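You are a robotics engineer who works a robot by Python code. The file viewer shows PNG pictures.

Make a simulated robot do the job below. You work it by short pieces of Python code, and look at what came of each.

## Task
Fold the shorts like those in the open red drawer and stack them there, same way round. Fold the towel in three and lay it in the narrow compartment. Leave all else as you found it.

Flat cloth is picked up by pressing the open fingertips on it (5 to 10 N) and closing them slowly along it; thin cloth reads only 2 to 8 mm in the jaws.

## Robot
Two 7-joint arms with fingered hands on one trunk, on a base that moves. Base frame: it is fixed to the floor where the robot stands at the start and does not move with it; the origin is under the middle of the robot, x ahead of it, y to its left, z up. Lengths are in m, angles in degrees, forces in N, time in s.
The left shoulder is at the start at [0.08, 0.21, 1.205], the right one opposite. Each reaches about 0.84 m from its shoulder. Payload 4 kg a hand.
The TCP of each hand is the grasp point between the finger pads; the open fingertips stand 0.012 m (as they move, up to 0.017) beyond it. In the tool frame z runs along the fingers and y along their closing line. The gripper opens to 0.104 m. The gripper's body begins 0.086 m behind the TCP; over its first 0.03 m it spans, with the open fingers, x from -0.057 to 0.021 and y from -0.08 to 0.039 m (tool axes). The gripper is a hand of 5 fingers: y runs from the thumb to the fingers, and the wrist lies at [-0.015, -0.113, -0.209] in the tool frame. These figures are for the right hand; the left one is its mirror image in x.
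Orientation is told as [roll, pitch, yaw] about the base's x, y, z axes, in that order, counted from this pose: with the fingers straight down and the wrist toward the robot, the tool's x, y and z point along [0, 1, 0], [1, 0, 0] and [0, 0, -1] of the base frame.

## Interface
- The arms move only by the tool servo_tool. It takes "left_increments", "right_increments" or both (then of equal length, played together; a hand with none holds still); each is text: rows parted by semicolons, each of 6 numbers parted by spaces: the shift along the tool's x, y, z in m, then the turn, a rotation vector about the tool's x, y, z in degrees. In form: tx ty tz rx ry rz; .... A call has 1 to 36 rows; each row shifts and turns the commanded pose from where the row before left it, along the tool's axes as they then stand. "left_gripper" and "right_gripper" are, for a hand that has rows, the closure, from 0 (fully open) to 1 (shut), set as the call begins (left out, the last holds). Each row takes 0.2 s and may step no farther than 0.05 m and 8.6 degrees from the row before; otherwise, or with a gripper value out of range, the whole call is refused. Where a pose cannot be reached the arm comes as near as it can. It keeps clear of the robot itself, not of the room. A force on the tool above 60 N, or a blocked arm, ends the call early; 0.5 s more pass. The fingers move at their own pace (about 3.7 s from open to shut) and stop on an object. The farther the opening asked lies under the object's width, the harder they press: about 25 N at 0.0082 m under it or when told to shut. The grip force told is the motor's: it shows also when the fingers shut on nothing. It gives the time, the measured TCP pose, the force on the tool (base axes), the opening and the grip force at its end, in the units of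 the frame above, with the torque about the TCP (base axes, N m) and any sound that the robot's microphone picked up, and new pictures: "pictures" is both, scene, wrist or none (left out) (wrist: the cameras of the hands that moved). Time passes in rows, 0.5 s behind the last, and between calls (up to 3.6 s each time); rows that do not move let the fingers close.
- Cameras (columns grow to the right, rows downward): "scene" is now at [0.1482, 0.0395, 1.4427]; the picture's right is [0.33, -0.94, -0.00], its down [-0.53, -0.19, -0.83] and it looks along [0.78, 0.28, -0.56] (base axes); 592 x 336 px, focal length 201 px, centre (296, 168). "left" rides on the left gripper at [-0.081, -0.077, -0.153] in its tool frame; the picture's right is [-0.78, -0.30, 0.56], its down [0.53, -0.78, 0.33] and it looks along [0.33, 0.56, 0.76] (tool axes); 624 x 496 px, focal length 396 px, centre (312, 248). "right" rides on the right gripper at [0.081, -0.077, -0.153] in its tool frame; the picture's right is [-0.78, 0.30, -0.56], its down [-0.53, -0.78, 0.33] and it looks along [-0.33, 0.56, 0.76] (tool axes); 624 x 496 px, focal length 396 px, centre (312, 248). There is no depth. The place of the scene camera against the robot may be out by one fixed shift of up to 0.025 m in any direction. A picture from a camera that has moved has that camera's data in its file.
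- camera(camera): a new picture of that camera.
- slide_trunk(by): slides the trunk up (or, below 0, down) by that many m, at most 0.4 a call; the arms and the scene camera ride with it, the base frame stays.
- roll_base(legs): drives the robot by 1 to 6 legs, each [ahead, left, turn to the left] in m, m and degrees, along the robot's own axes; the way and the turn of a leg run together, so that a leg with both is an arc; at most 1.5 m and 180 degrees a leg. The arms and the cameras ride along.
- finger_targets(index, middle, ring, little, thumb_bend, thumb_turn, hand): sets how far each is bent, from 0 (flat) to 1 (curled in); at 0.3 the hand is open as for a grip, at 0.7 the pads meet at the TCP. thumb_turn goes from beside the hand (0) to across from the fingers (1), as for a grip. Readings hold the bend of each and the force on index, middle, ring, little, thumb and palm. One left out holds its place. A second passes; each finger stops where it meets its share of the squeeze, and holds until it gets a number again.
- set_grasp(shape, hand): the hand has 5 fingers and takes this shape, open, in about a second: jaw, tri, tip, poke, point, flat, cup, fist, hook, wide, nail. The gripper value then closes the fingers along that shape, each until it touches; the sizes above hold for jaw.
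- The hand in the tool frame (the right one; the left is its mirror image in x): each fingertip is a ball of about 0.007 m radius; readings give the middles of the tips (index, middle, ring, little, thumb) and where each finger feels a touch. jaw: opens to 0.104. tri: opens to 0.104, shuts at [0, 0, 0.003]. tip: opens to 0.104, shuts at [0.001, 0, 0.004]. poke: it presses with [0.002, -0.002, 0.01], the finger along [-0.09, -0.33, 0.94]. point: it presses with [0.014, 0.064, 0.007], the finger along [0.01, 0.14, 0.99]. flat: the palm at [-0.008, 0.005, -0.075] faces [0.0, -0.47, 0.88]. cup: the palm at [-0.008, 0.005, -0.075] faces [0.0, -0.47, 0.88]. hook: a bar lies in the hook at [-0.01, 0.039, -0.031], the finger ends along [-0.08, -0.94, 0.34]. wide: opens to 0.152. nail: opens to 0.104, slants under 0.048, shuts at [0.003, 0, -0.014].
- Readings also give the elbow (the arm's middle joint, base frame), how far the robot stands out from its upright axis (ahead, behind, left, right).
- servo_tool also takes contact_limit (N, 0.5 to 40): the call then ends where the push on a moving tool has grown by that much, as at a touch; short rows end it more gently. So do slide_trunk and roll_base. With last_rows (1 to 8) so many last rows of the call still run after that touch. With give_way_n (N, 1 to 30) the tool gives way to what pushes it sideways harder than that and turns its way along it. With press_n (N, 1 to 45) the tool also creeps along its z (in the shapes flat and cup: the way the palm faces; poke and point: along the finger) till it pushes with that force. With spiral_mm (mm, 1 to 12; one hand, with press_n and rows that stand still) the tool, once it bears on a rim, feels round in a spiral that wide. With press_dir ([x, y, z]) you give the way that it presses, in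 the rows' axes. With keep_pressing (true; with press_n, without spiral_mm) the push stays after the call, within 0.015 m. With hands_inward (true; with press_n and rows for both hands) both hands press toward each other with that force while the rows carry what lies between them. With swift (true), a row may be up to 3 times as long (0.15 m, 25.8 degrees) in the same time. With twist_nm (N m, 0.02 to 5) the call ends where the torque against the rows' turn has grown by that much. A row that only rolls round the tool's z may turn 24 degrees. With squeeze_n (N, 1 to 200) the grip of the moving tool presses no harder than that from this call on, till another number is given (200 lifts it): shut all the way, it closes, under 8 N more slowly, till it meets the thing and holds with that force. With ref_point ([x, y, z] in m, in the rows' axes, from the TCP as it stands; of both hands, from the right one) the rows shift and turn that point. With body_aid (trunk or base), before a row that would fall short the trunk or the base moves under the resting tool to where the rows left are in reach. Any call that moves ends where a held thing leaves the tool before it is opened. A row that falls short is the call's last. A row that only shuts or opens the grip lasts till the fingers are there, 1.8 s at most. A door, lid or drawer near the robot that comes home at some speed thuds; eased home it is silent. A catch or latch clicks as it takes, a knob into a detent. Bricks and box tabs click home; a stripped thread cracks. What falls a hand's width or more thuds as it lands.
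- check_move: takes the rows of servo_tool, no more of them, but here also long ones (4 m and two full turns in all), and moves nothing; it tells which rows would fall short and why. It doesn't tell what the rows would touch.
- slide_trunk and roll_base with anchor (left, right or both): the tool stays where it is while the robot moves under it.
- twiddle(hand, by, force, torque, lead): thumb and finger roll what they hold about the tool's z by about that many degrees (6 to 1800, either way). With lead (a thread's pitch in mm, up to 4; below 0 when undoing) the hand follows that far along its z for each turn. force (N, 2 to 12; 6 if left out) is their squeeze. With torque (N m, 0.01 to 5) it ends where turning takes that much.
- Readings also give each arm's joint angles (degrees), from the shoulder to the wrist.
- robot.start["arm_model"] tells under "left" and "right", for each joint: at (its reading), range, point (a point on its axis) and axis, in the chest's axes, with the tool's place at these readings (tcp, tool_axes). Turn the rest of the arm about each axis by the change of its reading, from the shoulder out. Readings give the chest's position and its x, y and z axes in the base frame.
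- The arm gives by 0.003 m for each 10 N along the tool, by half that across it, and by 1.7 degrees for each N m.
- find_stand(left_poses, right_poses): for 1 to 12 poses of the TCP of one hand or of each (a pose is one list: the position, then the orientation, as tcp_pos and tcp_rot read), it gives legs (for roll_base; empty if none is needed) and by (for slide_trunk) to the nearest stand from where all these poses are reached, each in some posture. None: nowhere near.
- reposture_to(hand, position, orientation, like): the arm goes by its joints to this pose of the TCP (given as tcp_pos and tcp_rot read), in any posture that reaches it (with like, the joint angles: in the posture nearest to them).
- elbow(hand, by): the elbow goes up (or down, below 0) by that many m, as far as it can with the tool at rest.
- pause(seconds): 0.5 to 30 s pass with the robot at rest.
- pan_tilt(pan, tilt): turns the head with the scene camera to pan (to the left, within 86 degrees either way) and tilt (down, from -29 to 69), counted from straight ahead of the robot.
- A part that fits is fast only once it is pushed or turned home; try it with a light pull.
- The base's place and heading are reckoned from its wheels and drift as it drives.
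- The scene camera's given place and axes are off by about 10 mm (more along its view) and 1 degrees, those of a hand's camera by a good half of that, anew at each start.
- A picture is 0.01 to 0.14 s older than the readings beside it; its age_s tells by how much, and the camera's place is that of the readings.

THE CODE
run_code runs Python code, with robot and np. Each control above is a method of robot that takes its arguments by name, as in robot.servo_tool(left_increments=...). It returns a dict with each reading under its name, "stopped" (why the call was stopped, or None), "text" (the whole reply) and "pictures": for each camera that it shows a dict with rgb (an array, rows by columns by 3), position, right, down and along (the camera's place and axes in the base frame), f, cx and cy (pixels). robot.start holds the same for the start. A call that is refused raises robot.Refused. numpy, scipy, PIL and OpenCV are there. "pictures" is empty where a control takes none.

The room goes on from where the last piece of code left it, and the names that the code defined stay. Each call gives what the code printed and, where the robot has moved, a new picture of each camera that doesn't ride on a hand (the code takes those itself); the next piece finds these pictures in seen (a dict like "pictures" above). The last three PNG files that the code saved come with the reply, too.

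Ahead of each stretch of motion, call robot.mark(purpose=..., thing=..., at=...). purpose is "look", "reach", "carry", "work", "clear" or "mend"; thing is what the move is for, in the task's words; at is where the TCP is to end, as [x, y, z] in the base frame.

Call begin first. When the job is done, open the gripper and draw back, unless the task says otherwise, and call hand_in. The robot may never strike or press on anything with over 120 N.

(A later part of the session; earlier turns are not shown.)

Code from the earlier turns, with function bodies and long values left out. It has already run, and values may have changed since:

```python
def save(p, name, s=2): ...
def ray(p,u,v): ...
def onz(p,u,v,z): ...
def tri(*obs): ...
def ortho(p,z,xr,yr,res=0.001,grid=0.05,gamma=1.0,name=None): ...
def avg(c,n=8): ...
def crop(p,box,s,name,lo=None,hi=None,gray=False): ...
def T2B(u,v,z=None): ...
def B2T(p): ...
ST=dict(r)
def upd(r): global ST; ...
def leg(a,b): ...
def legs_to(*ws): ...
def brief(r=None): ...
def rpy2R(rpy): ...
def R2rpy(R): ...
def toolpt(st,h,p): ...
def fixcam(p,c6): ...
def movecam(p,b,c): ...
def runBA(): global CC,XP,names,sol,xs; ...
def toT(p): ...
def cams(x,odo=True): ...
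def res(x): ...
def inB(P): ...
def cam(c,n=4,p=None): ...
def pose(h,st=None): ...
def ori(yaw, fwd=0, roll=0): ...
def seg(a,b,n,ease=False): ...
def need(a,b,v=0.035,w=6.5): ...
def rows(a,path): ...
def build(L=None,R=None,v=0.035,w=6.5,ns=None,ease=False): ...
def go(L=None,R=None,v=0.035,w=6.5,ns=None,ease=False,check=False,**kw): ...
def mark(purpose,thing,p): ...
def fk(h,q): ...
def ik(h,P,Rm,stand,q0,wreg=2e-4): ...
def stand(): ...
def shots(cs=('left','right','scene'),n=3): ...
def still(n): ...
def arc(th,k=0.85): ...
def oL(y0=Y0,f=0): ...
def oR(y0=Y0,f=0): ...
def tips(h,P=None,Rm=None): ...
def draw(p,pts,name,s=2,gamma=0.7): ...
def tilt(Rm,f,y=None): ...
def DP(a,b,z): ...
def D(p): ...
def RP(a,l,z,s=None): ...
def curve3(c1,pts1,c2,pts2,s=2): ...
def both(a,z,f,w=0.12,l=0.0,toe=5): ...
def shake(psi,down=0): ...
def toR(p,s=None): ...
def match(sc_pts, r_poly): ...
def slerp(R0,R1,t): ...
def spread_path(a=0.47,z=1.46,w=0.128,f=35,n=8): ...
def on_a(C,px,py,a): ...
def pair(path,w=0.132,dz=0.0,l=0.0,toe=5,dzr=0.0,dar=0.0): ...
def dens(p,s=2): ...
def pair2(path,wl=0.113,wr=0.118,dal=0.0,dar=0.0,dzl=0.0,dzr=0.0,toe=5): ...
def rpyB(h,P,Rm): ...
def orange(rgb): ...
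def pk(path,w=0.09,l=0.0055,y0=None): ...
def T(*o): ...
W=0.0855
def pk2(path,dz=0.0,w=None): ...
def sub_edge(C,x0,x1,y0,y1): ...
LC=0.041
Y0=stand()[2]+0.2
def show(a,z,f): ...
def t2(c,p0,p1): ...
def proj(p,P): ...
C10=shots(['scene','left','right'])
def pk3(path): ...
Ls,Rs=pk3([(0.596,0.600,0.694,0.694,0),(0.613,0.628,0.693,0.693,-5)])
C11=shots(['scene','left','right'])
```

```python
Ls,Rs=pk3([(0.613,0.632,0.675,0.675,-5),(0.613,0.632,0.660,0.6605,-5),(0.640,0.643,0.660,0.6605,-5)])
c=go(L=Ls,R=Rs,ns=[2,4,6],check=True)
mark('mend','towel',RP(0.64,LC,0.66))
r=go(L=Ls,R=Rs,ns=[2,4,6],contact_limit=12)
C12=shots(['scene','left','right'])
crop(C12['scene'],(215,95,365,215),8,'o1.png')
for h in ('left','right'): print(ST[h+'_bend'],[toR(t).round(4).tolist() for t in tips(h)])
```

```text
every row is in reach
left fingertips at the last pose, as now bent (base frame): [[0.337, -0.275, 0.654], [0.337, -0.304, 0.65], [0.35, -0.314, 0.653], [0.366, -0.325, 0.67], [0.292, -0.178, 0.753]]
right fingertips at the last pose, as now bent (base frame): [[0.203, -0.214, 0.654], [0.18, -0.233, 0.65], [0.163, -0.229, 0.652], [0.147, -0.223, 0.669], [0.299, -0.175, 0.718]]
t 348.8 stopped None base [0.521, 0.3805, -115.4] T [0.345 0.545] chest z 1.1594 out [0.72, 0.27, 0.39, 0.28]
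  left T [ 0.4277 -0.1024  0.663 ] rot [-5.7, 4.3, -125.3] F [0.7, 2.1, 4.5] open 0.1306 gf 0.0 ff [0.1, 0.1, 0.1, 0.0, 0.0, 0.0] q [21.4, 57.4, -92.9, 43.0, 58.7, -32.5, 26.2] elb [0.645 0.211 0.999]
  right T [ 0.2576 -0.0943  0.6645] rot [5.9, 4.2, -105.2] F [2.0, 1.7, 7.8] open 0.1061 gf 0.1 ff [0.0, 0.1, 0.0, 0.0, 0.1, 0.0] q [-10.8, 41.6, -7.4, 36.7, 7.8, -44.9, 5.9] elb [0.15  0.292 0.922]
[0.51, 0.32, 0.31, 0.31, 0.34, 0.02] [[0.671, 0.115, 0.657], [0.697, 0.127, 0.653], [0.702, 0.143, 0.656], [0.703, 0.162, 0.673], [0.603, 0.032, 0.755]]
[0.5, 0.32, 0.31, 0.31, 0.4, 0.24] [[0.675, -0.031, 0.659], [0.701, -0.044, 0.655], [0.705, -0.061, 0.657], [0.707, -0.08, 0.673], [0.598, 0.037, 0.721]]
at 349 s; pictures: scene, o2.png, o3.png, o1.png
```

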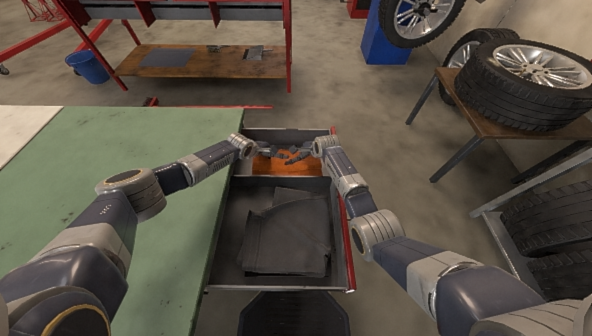

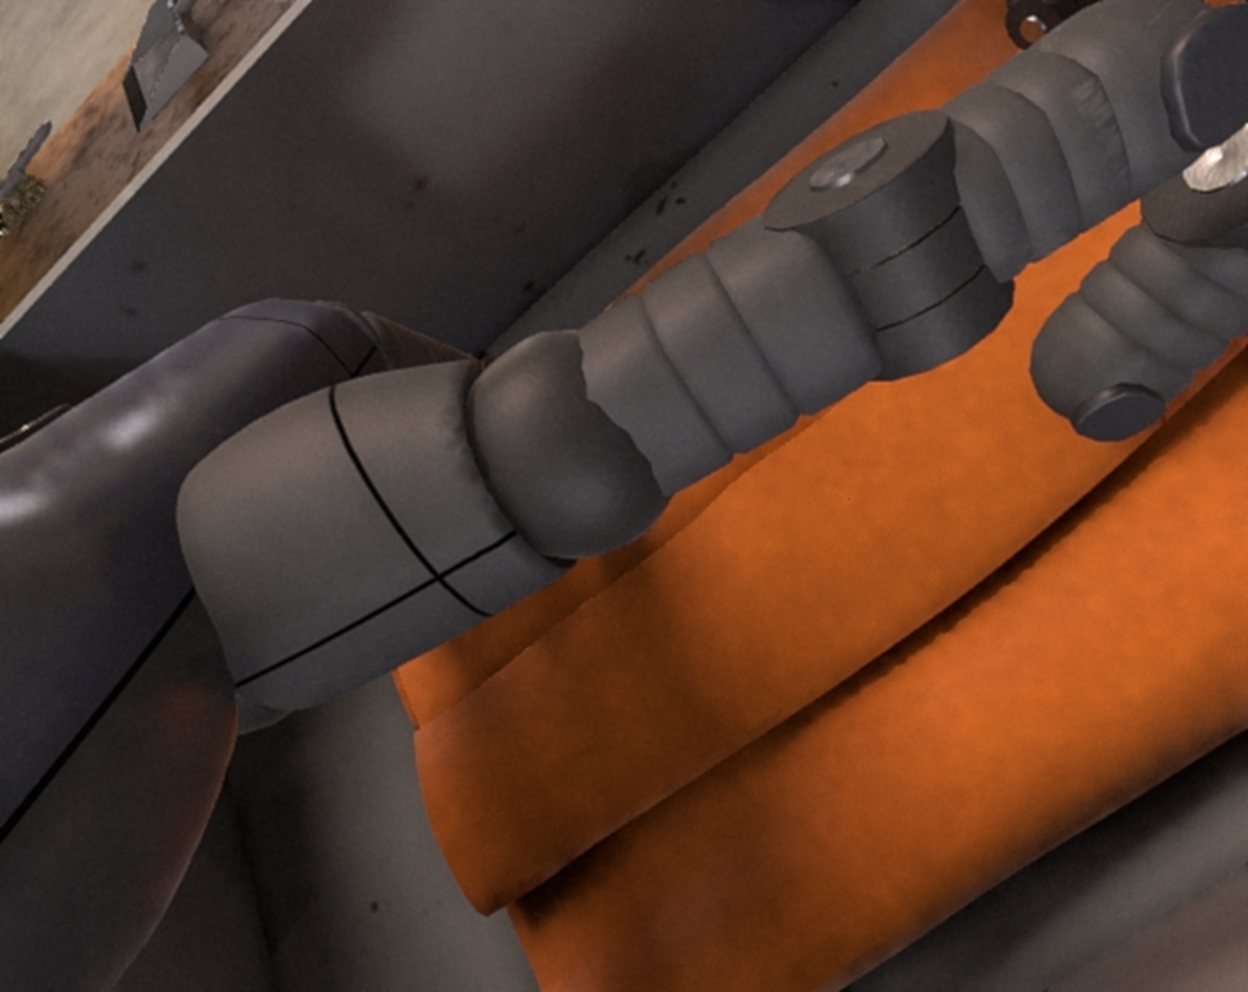

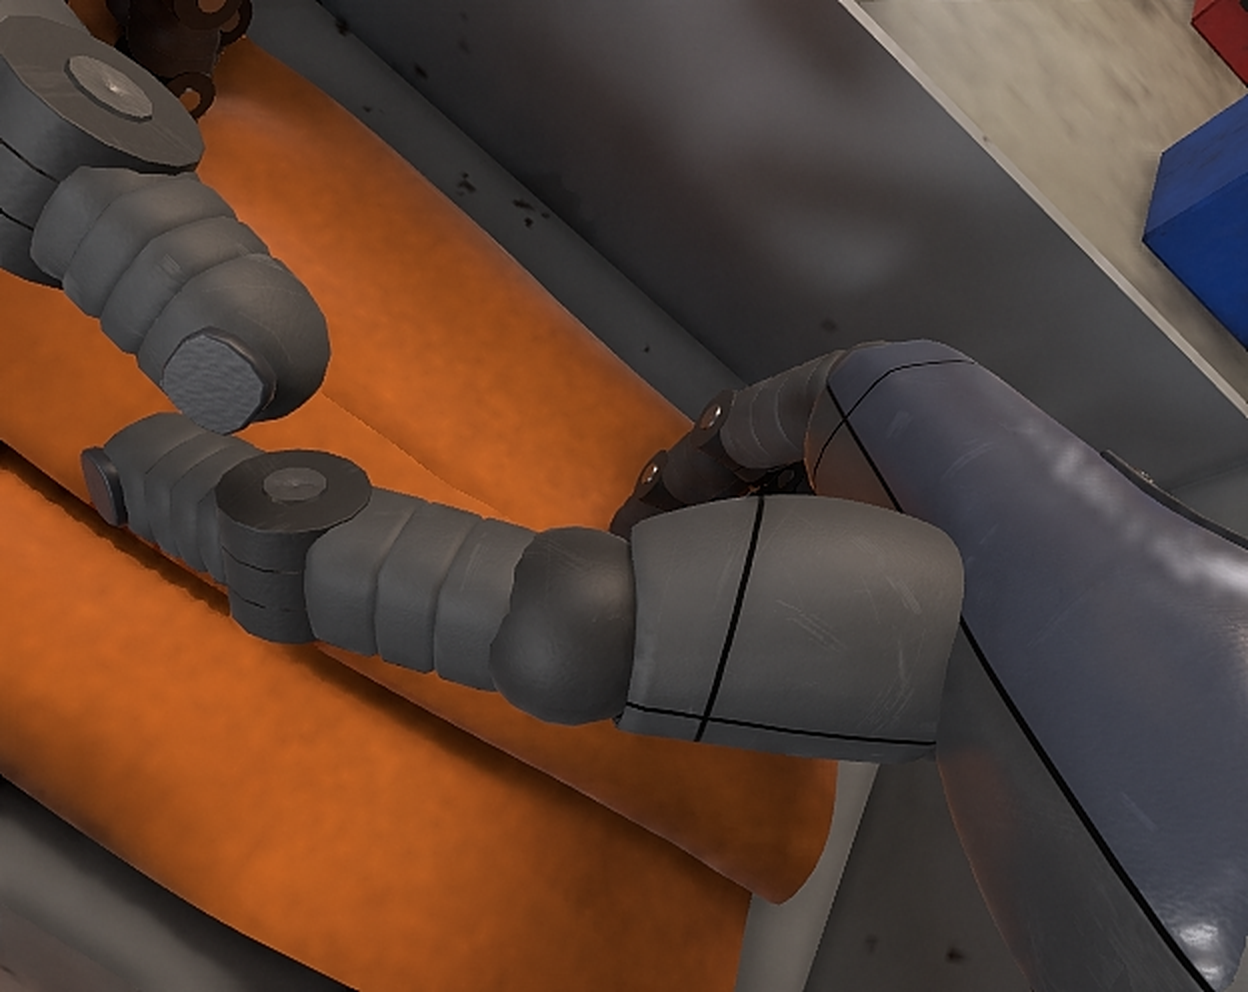

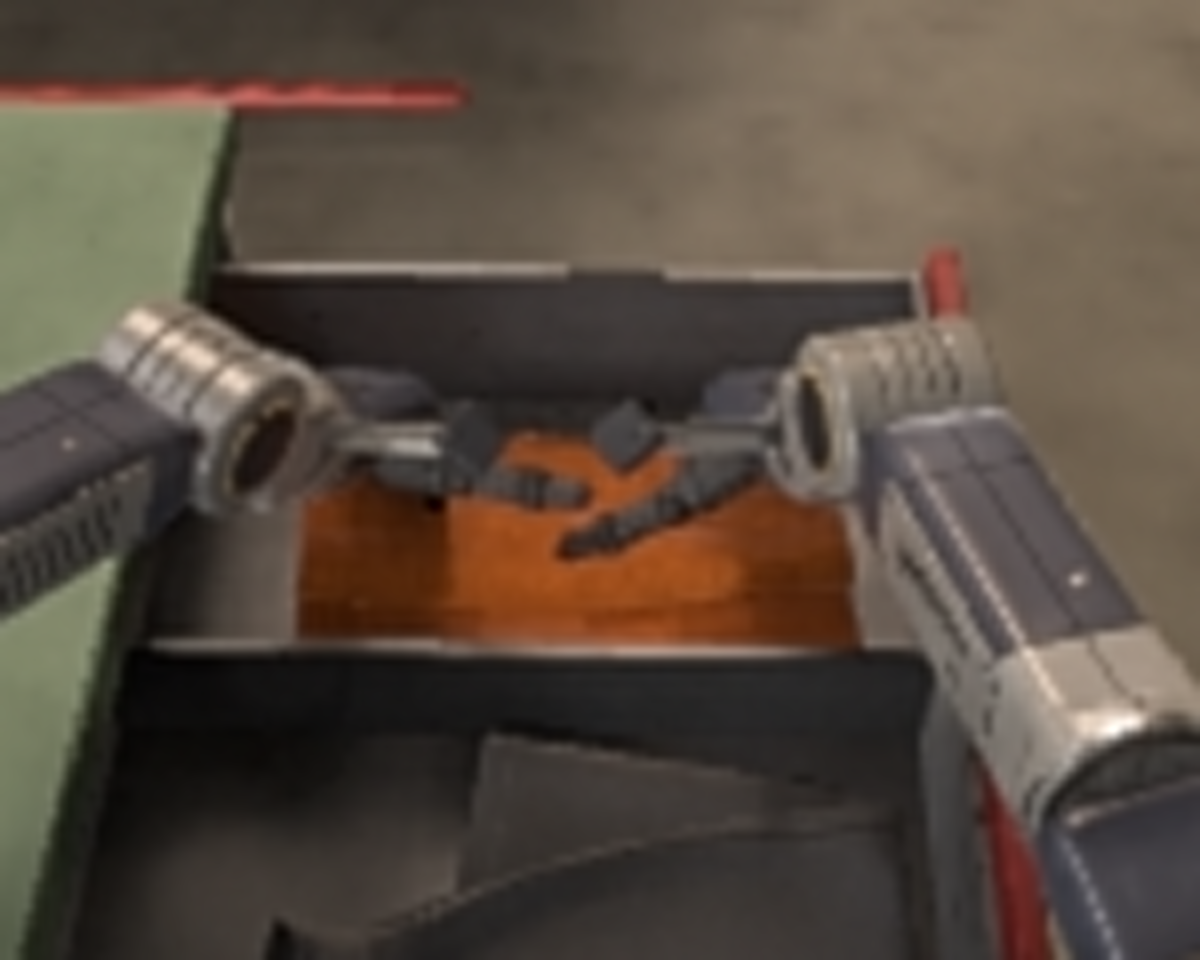

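```python
mark('mend','towel',RP(0.64,LC,0.663))
r=upd(robot.finger_targets(index=0.80,hand='left'))
r=upd(robot.finger_targets(index=0.80,hand='right'))
r=upd(robot.pause(seconds=0.7)); brief()
C13=shots(['scene','left','right'])
crop(C13['scene'],(215,95,365,215),8,'o1.png')
for h in ('left','right'): print(ST[h+'_bend'],[toR(t).round(4).tolist() for t in tips(h)])
```

```text
t 352.1 stopped None base [0.521, 0.3805, -115.4] T [0.345 0.545] chest z 1.1594 out [0.72, 0.27, 0.39, 0.28]
  left T [ 0.4276 -0.1027  0.6628] rot [-5.6, 4.3, -125.3] F [0.1, 1.4, 3.5] open 0.1091 gf 0.1 ff [0.0, 0.0, 0.0, 0.0, 0.0, 0.1] q [21.4, 57.4, -92.9, 43.0, 58.6, -32.5, 26.2] elb [0.644 0.211 0.999]
  right T [ 0.2575 -0.0943  0.6645] rot [5.9, 4.3, -105.2] F [2.0, 1.0, 7.4] open 0.0816 gf 0.1 ff [0.0, 0.0, 0.0, 0.0, 0.0, 0.0] q [-10.8, 41.6, -7.4, 36.7, 7.8, -44.9, 5.9] elb [0.149 0.292 0.922]
[0.8, 0.32, 0.31, 0.31, 0.34, 0.02] [[0.629, 0.125, 0.678], [0.698, 0.127, 0.654], [0.702, 0.142, 0.656], [0.703, 0.162, 0.672], [0.603, 0.032, 0.754]]
[0.8, 0.32, 0.31, 0.31, 0.4, 0.24] [[0.632, -0.042, 0.679], [0.701, -0.044, 0.655], [0.705, -0.061, 0.657], [0.707, -0.08, 0.673], [0.598, 0.037, 0.722]]
at 352 s; pictures: scene, o2.png, o3.png, o1.png
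```

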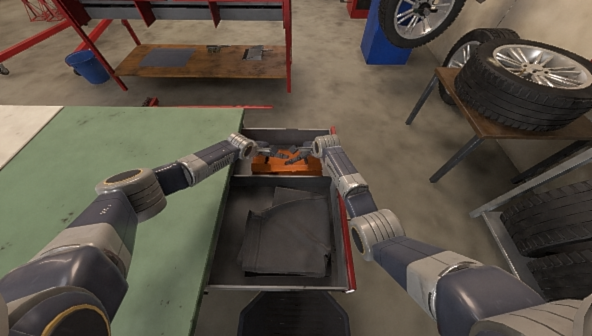

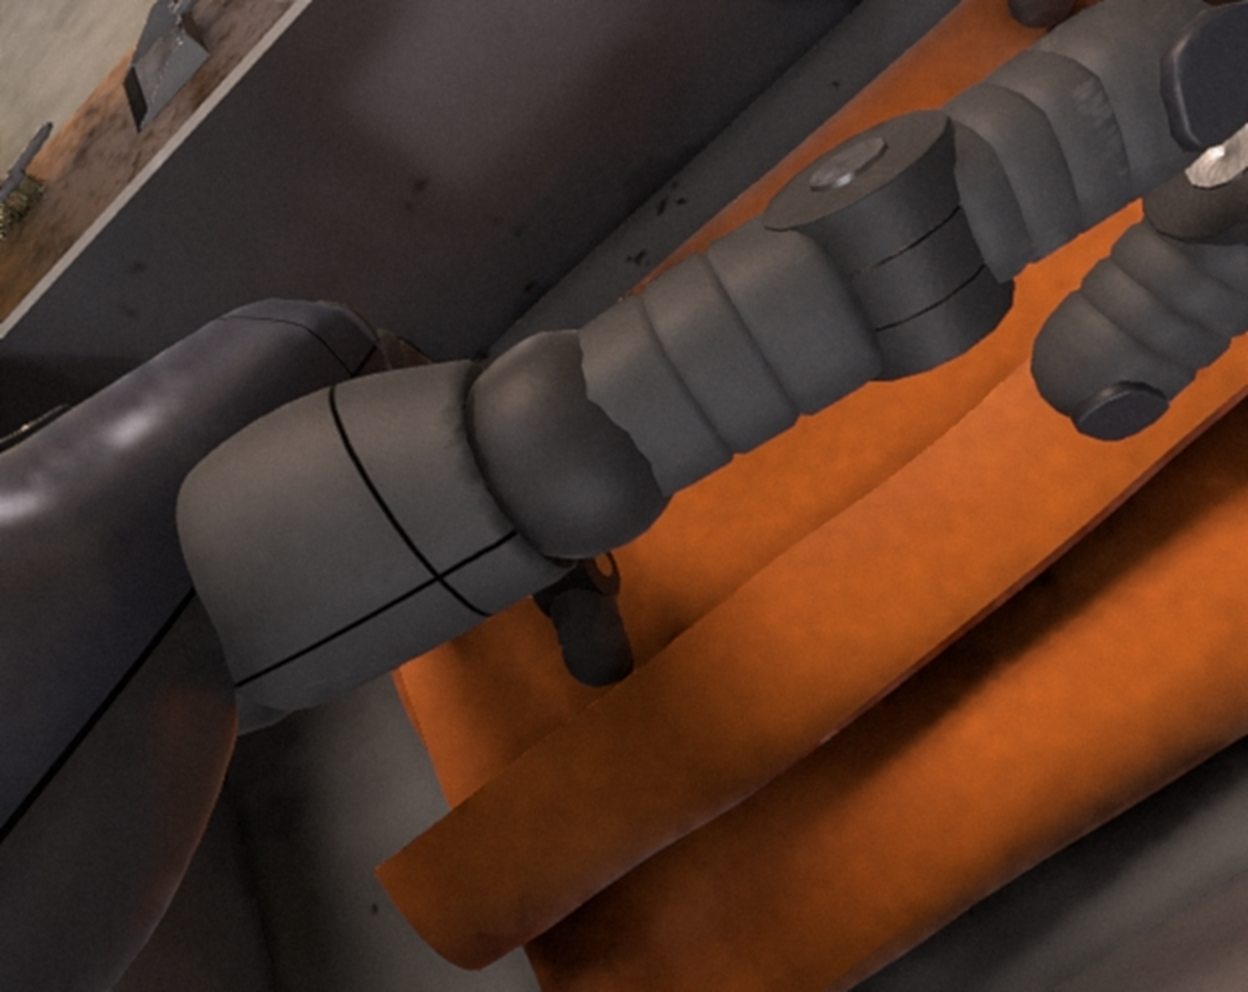

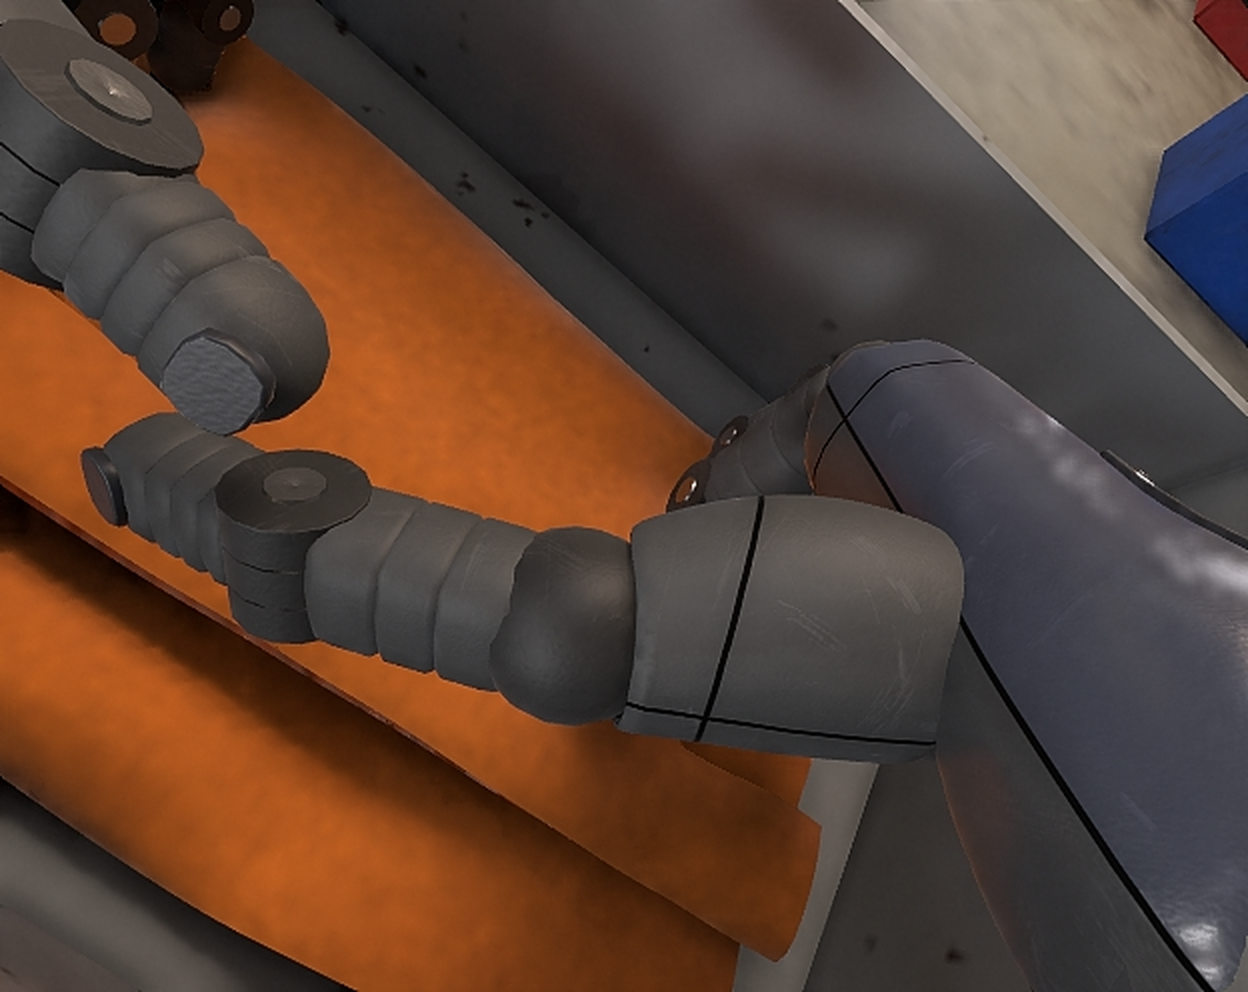

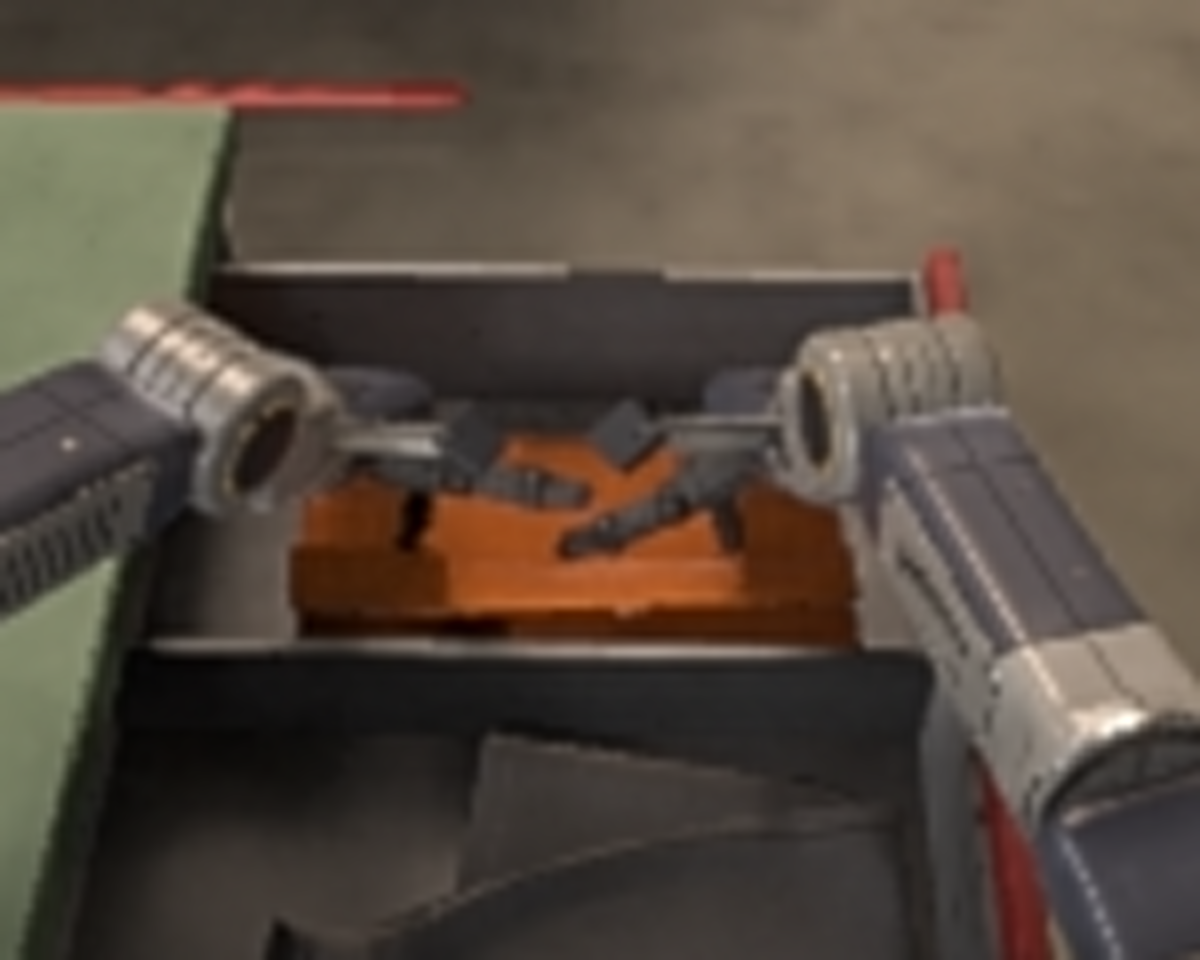

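```python
mark('mend','towel',RP(0.64,LC,0.663))
r=upd(robot.finger_targets(middle=0.18,ring=0.18,little=0.2,hand='left'))
r=upd(robot.finger_targets(middle=0.18,ring=0.18,little=0.2,hand='right')); brief()
C14=shots(['scene','left','right'])
crop(C14['scene'],(215,95,365,215),8,'o1.png')
for h in ('left','right'): print(ST[h+'_bend'],[toR(t).round(4).tolist() for t in tips(h)])
```

```text
t 354.2 stopped None base [0.521, 0.3805, -115.4] T [0.345 0.545] chest z 1.1593 out [0.73, 0.27, 0.39, 0.28]
  left T [ 0.4279 -0.1024  0.6612] rot [-5.7, 4.6, -125.3] F [0.1, 0.7, 1.1] open 0.1091 gf 0.1 ff [0.1, 0.0, 0.1, 0.0, 0.0, 0.0] q [21.3, 57.3, -92.9, 42.8, 58.8, -32.6, 26.1] elb [0.644 0.211 0.998]
  right T [ 0.2573 -0.0936  0.6627] rot [6.0, 4.6, -105.2] F [1.7, 1.4, 4.9] open 0.0816 gf 0.0 ff [0.0, 0.0, 0.0, 0.1, 0.0, 0.0] q [-10.8, 41.6, -7.4, 36.5, 7.9, -45.0, 5.8] elb [0.15  0.292 0.922]
[0.8, 0.18, 0.18, 0.19, 0.34, 0.02] [[0.628, 0.125, 0.677], [0.72, 0.124, 0.656], [0.72, 0.143, 0.658], [0.713, 0.163, 0.675], [0.603, 0.032, 0.753]]
[0.8, 0.19, 0.18, 0.19, 0.4, 0.24] [[0.632, -0.043, 0.678], [0.72, -0.04, 0.656], [0.723, -0.06, 0.661], [0.716, -0.08, 0.676], [0.598, 0.037, 0.72]]
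at 354 s; pictures: scene, o2.png, o3.png, o1.png
```

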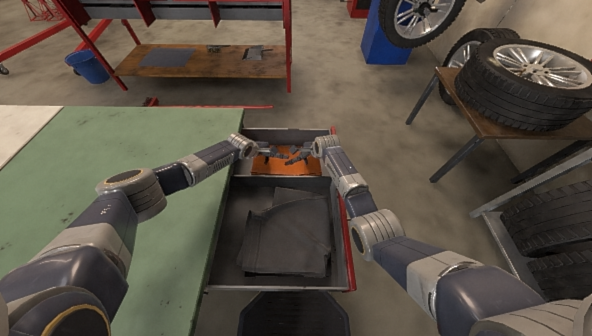

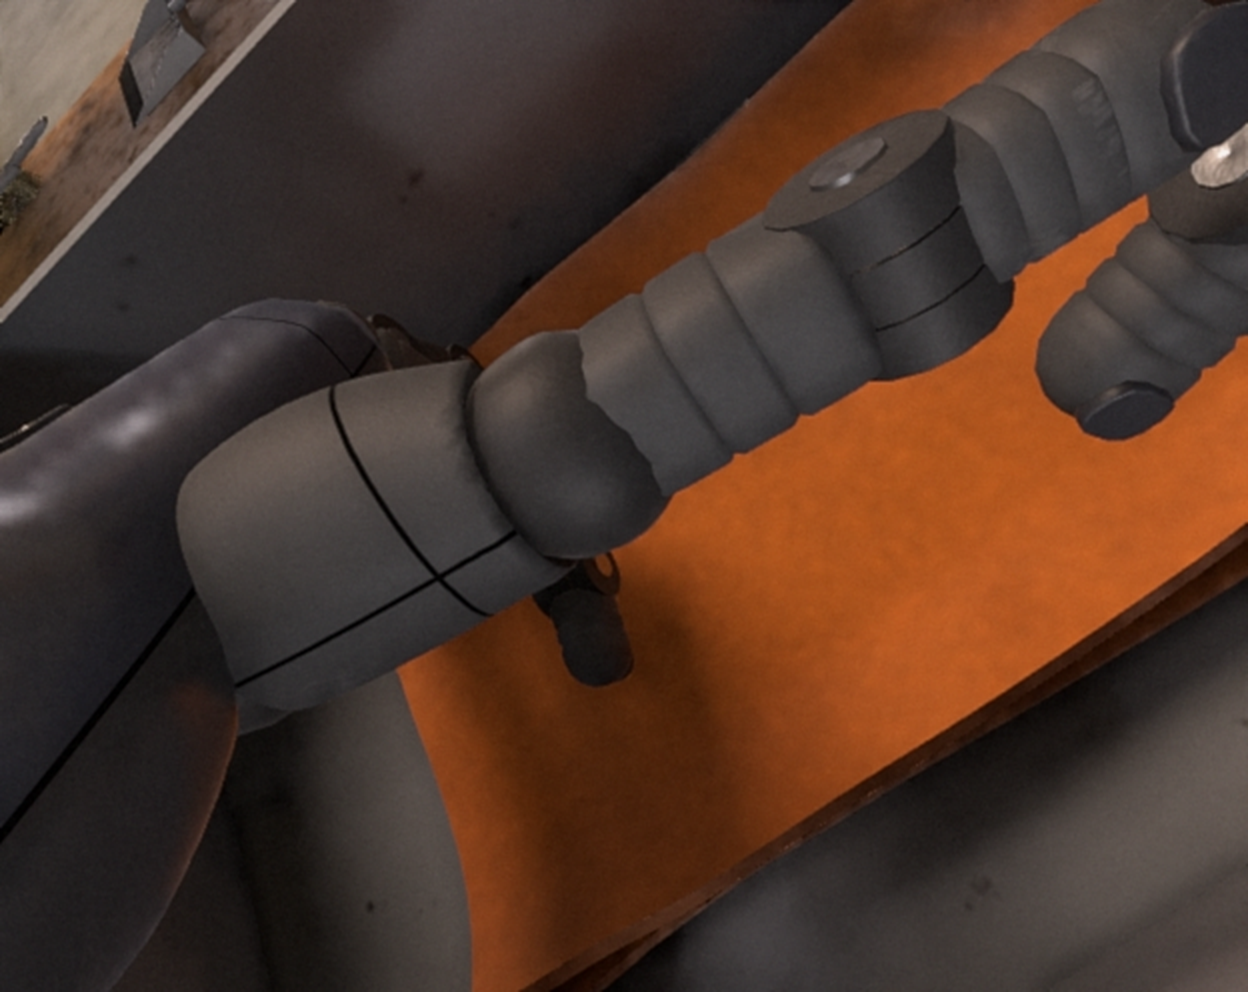

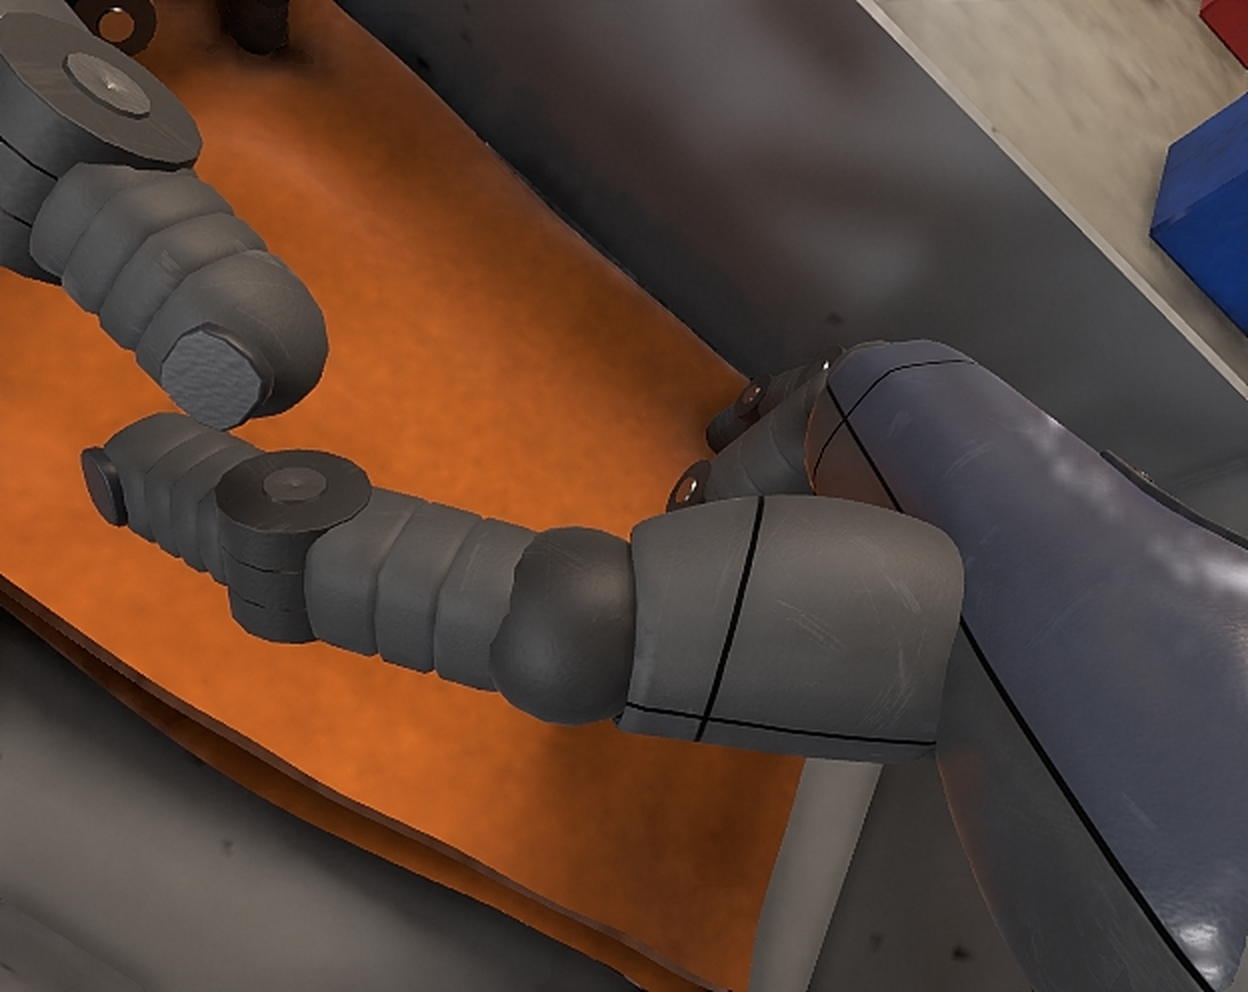

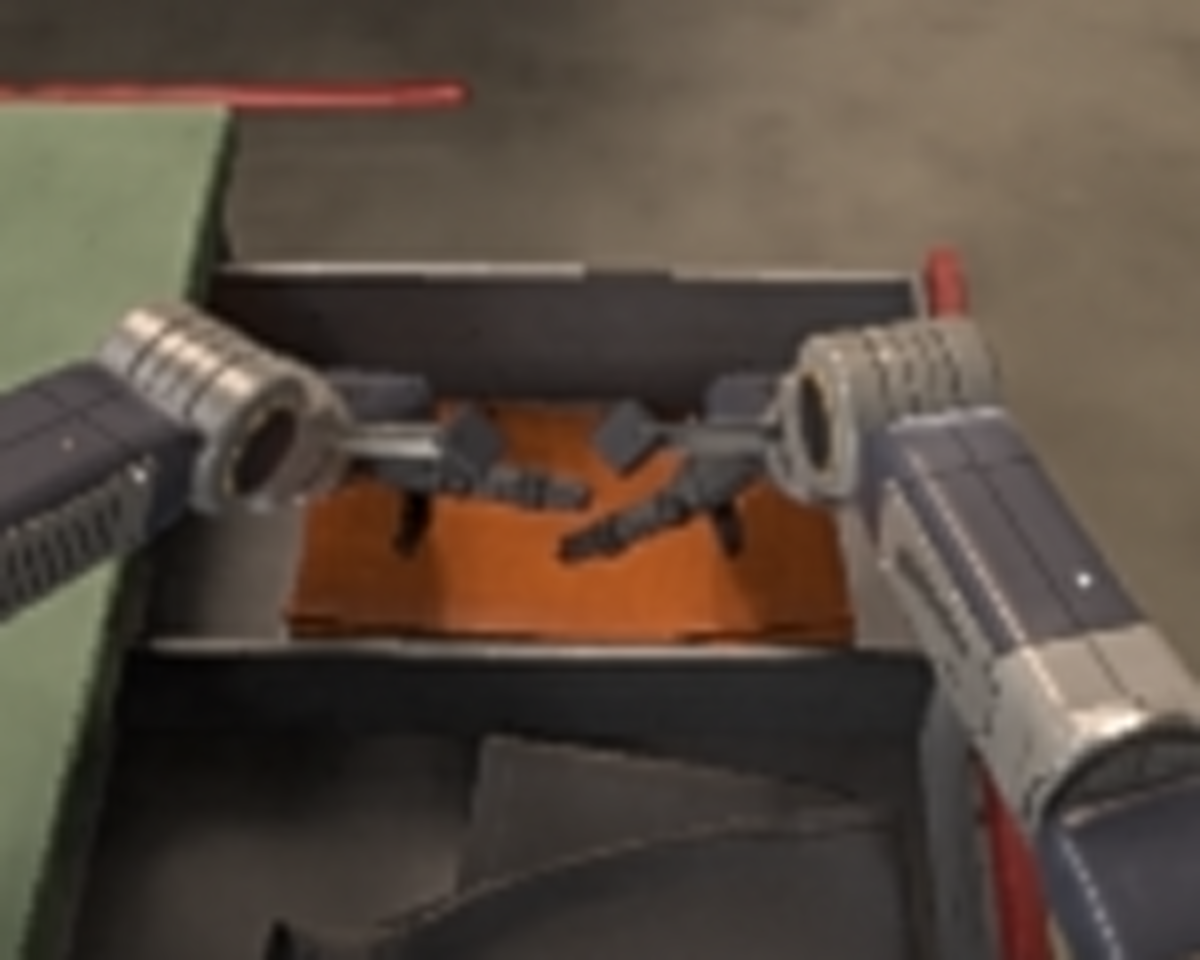

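```python
aL=toR(pose('left')[0]); aR=toR(pose('right')[0]); print(aL,aR)
Ls,Rs=pk3([(aL[0]-0.012,aR[0]-0.012,aL[2],aR[2],-4.6),(aL[0]-0.012,aR[0]-0.012,0.68,0.68,-4.6),(0.622,0.622,0.76,0.76,-3)])
c=go(L=Ls,R=Rs,ns=[3,2,4],check=True)
mark('clear','towel',RP(0.622,LC,0.76))
r=go(L=Ls,R=Rs,ns=[3,2,4])
C15=shots(['scene','left','right'])
crop(C15['scene'],(215,95,365,215),8,'o1.png')
```

```text
[0.64  0.126 0.661] [ 0.643 -0.044  0.663]
every row is in reach
left fingertips at the last pose, as now bent (base frame): [[0.373, -0.225, 0.774], [0.333, -0.307, 0.754], [0.35, -0.315, 0.757], [0.371, -0.317, 0.774], [0.301, -0.161, 0.851]]
right fingertips at the last pose, as now bent (base frame): [[0.221, -0.152, 0.773], [0.184, -0.235, 0.752], [0.165, -0.229, 0.757], [0.15, -0.212, 0.773], [0.308, -0.155, 0.814]]
t 356.7 stopped None base [0.521, 0.3805, -115.4] T [0.345 0.545] chest z 1.1587 out [0.71, 0.27, 0.44, 0.28]
  left T [ 0.4303 -0.0847  0.759 ] rot [-6.1, 3.5, -125.1] F [-0.2, 0.9, -0.2] open 0.1091 gf 0.2 ff [0.0, 0.0, 0.0, 0.0, 0.1, 0.1] q [32.7, 65.1, -93.9, 66.6, 53.2, -45.4, 37.5] elb [0.698 0.216 1.034]
  right T [ 0.2585 -0.0732  0.758 ] rot [5.7, 3.6, -105.3] F [1.0, 0.9, 1.7] open 0.0816 gf 0.1 ff [0.0, 0.0, 0.0, 0.0, 0.0, 0.1] q [-10.0, 36.9, -7.6, 62.3, 5.6, -64.9, 8.6] elb [0.145 0.312 0.907]
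at 357 s; pictures: scene, o2.png, o3.png, o1.png
```

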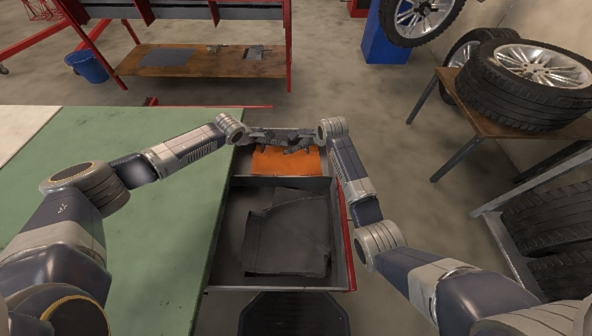

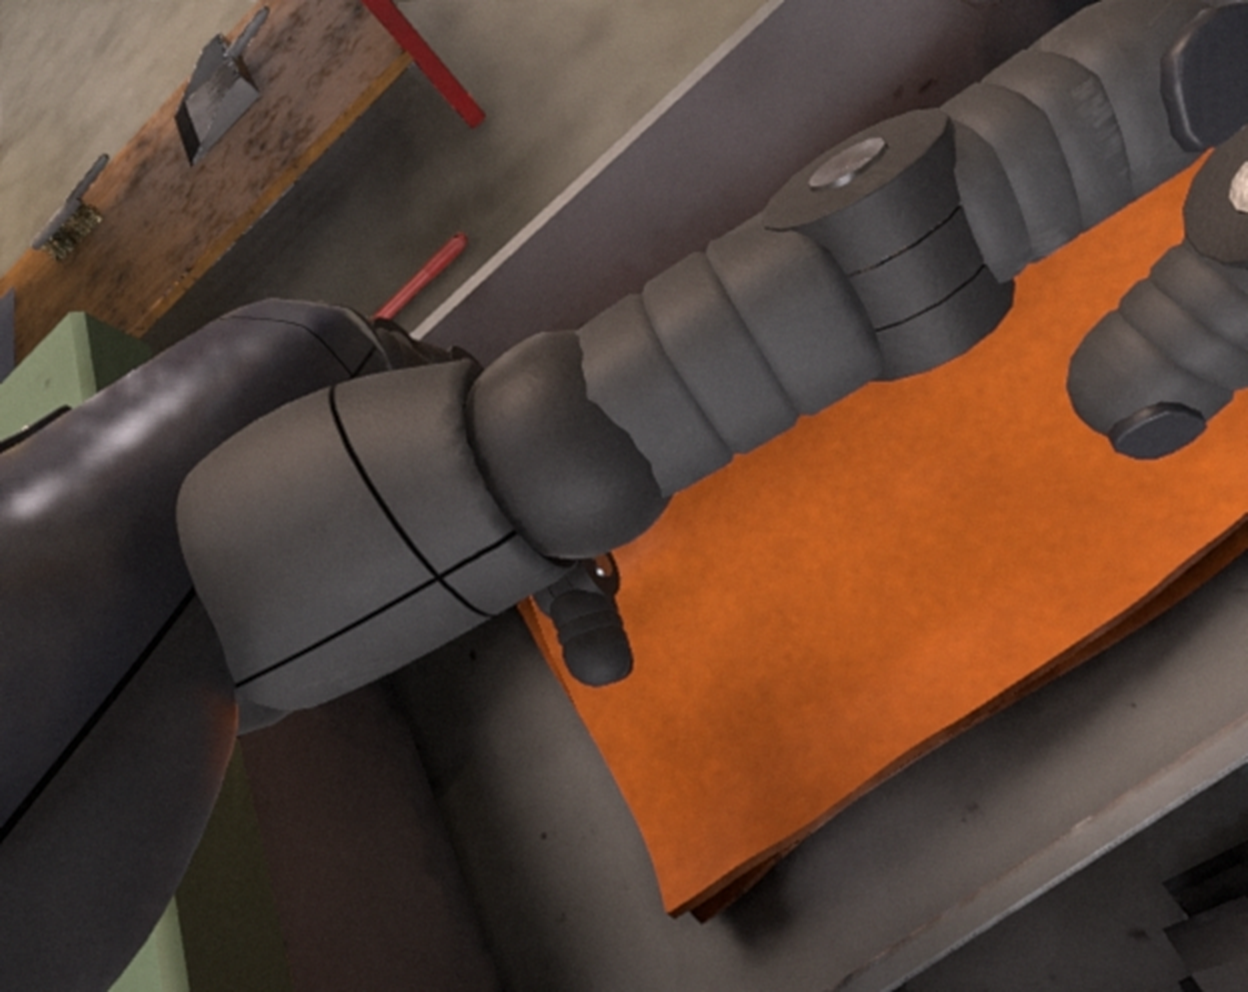

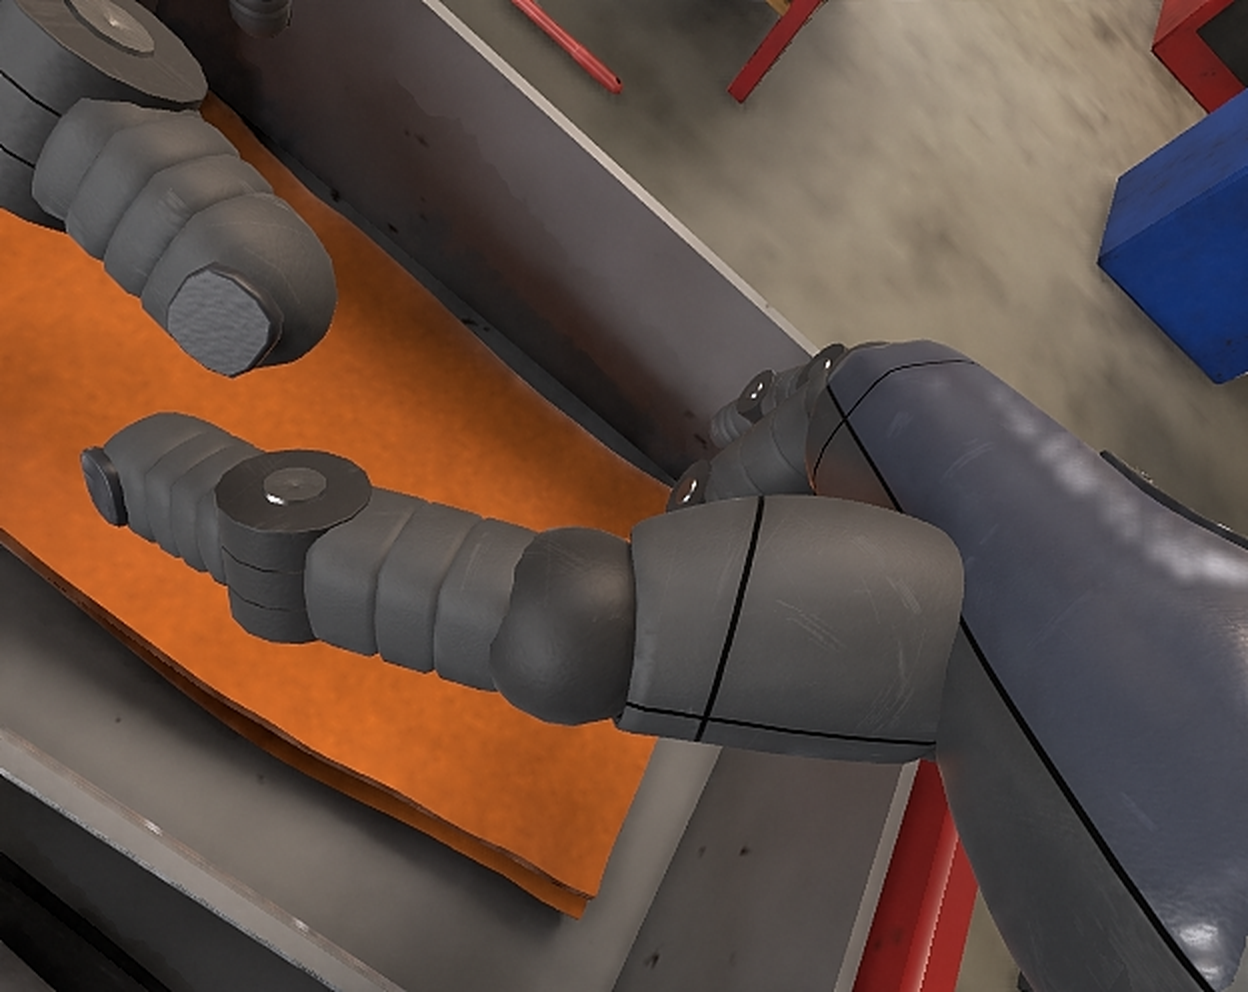

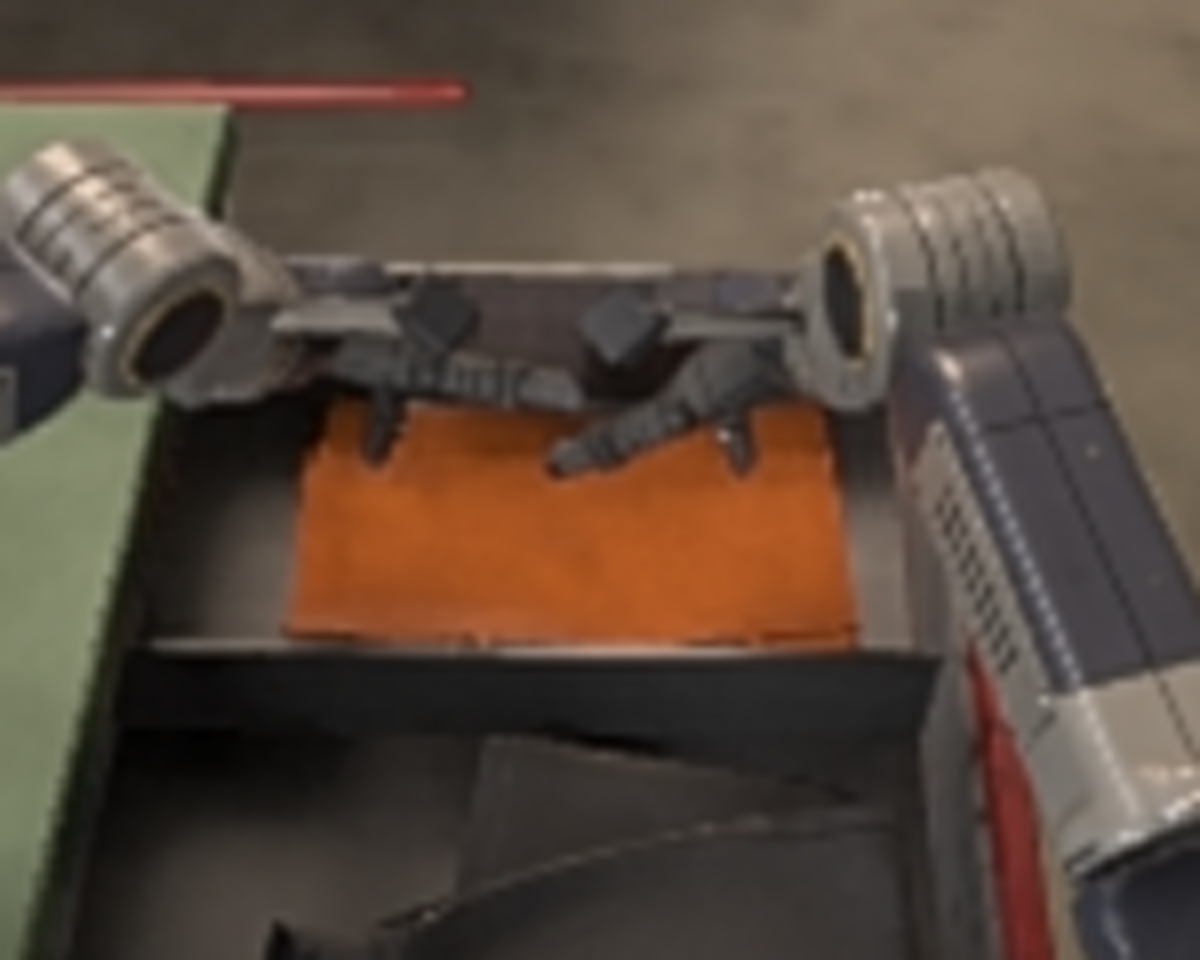

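```python
L1=[(RP(0.605,LC+W,0.84),oL(Y0,5)),(RP(0.57,0.17,0.91),oL(Y0,15))]
R1=[(RP(0.605,LC-W,0.84),oR(Y0,5)),(RP(0.57,-0.10,0.91),oR(Y0,15))]
L2=[(RP(0.49,0.27,0.98),oL(Y0,30))]
R2=[(RP(0.49,-0.24,0.98),oR(Y0,30))]
c=go(L=L1+L2,R=R1+R2,ns=[3,3,6],check=True)
if c['text'].startswith('every row'):
    mark('clear','towel',RP(0.49,0.27,0.98))
    r=go(L=L1,R=R1,ns=[3,3])
    r=go(L=L2,R=R2,ns=[7],left_gripper=0,right_gripper=0)
    C16=shots(['scene','left','right'])
    crop(C16['scene'],(195,95,385,305),5,'o2.png',0,170)
    save(C16['right'],'o3.png',2)
```

```text
every row is in reach
left fingertips at the last pose, as now bent (base frame): [[0.562, -0.161, 0.986], [0.524, -0.24, 1.019], [0.542, -0.246, 1.02], [0.568, -0.242, 1.028], [0.514, -0.063, 1.044]]
right fingertips at the last pose, as now bent (base frame): [[0.102, 0.059, 0.985], [0.065, -0.021, 1.018], [0.047, -0.012, 1.02], [0.035, 0.011, 1.027], [0.195, 0.075, 1.008]]
t 359.1 stopped None base [0.521, 0.3805, -115.4] T [0.345 0.545] chest z 1.1581 out [0.65, 0.27, 0.54, 0.28]
  left T [ 0.4757 -0.0342  0.9104] rot [-5.9, -14.9, -125.2] F [-0.4, 0.3, -1.8] open 0.1091 gf 0.1 ff [0.0, 0.0, 0.1, 0.0, 0.0, 0.1] q [58.0, 70.4, -91.6, 104.3, 38.9, -49.8, 48.7] elb [0.79  0.296 1.058]
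  right T [ 0.2065 -0.0155  0.9095] rot [6.1, -14.9, -105.4] F [0.8, 1.2, 0.5] open 0.0816 gf 0.0 ff [0.0, 0.0, 0.0, 0.1, 0.1, 0.0] q [-3.3, 25.1, -5.4, 103.6, 8.0, -76.4, 2.5] elb [0.128 0.366 0.878]
t 361.1 stopped None base [0.521, 0.3805, -115.4] T [0.345 0.545] chest z 1.1585 out [0.55, 0.27, 0.57, 0.37]
  left T [0.582  0.038  0.9794] rot [-6.2, -30.4, -124.8] F [-0.8, 0.1, -1.9] open 0.1034 gf 0.1 ff [0.0, 0.0, 0.1, 0.1, 0.0, 0.0] q [95.3, 75.0, -97.1, 122.7, 46.3, -27.7, 35.4] elb [0.839 0.472 1.083]
  right T [0.072  0.0724 0.9793] rot [6.0, -30.0, -105.2] F [0.4, 1.2, 1.7] open 0.102 gf 0.1 ff [0.1, 0.1, 0.1, 0.1, 0.0, 0.1] q [17.7, 14.3, 9.1, 124.7, 37.5, -81.8, -22.3] elb [0.114 0.423 0.863]
at 361 s; pictures: scene, o1.png, o2.png, o3.png
```

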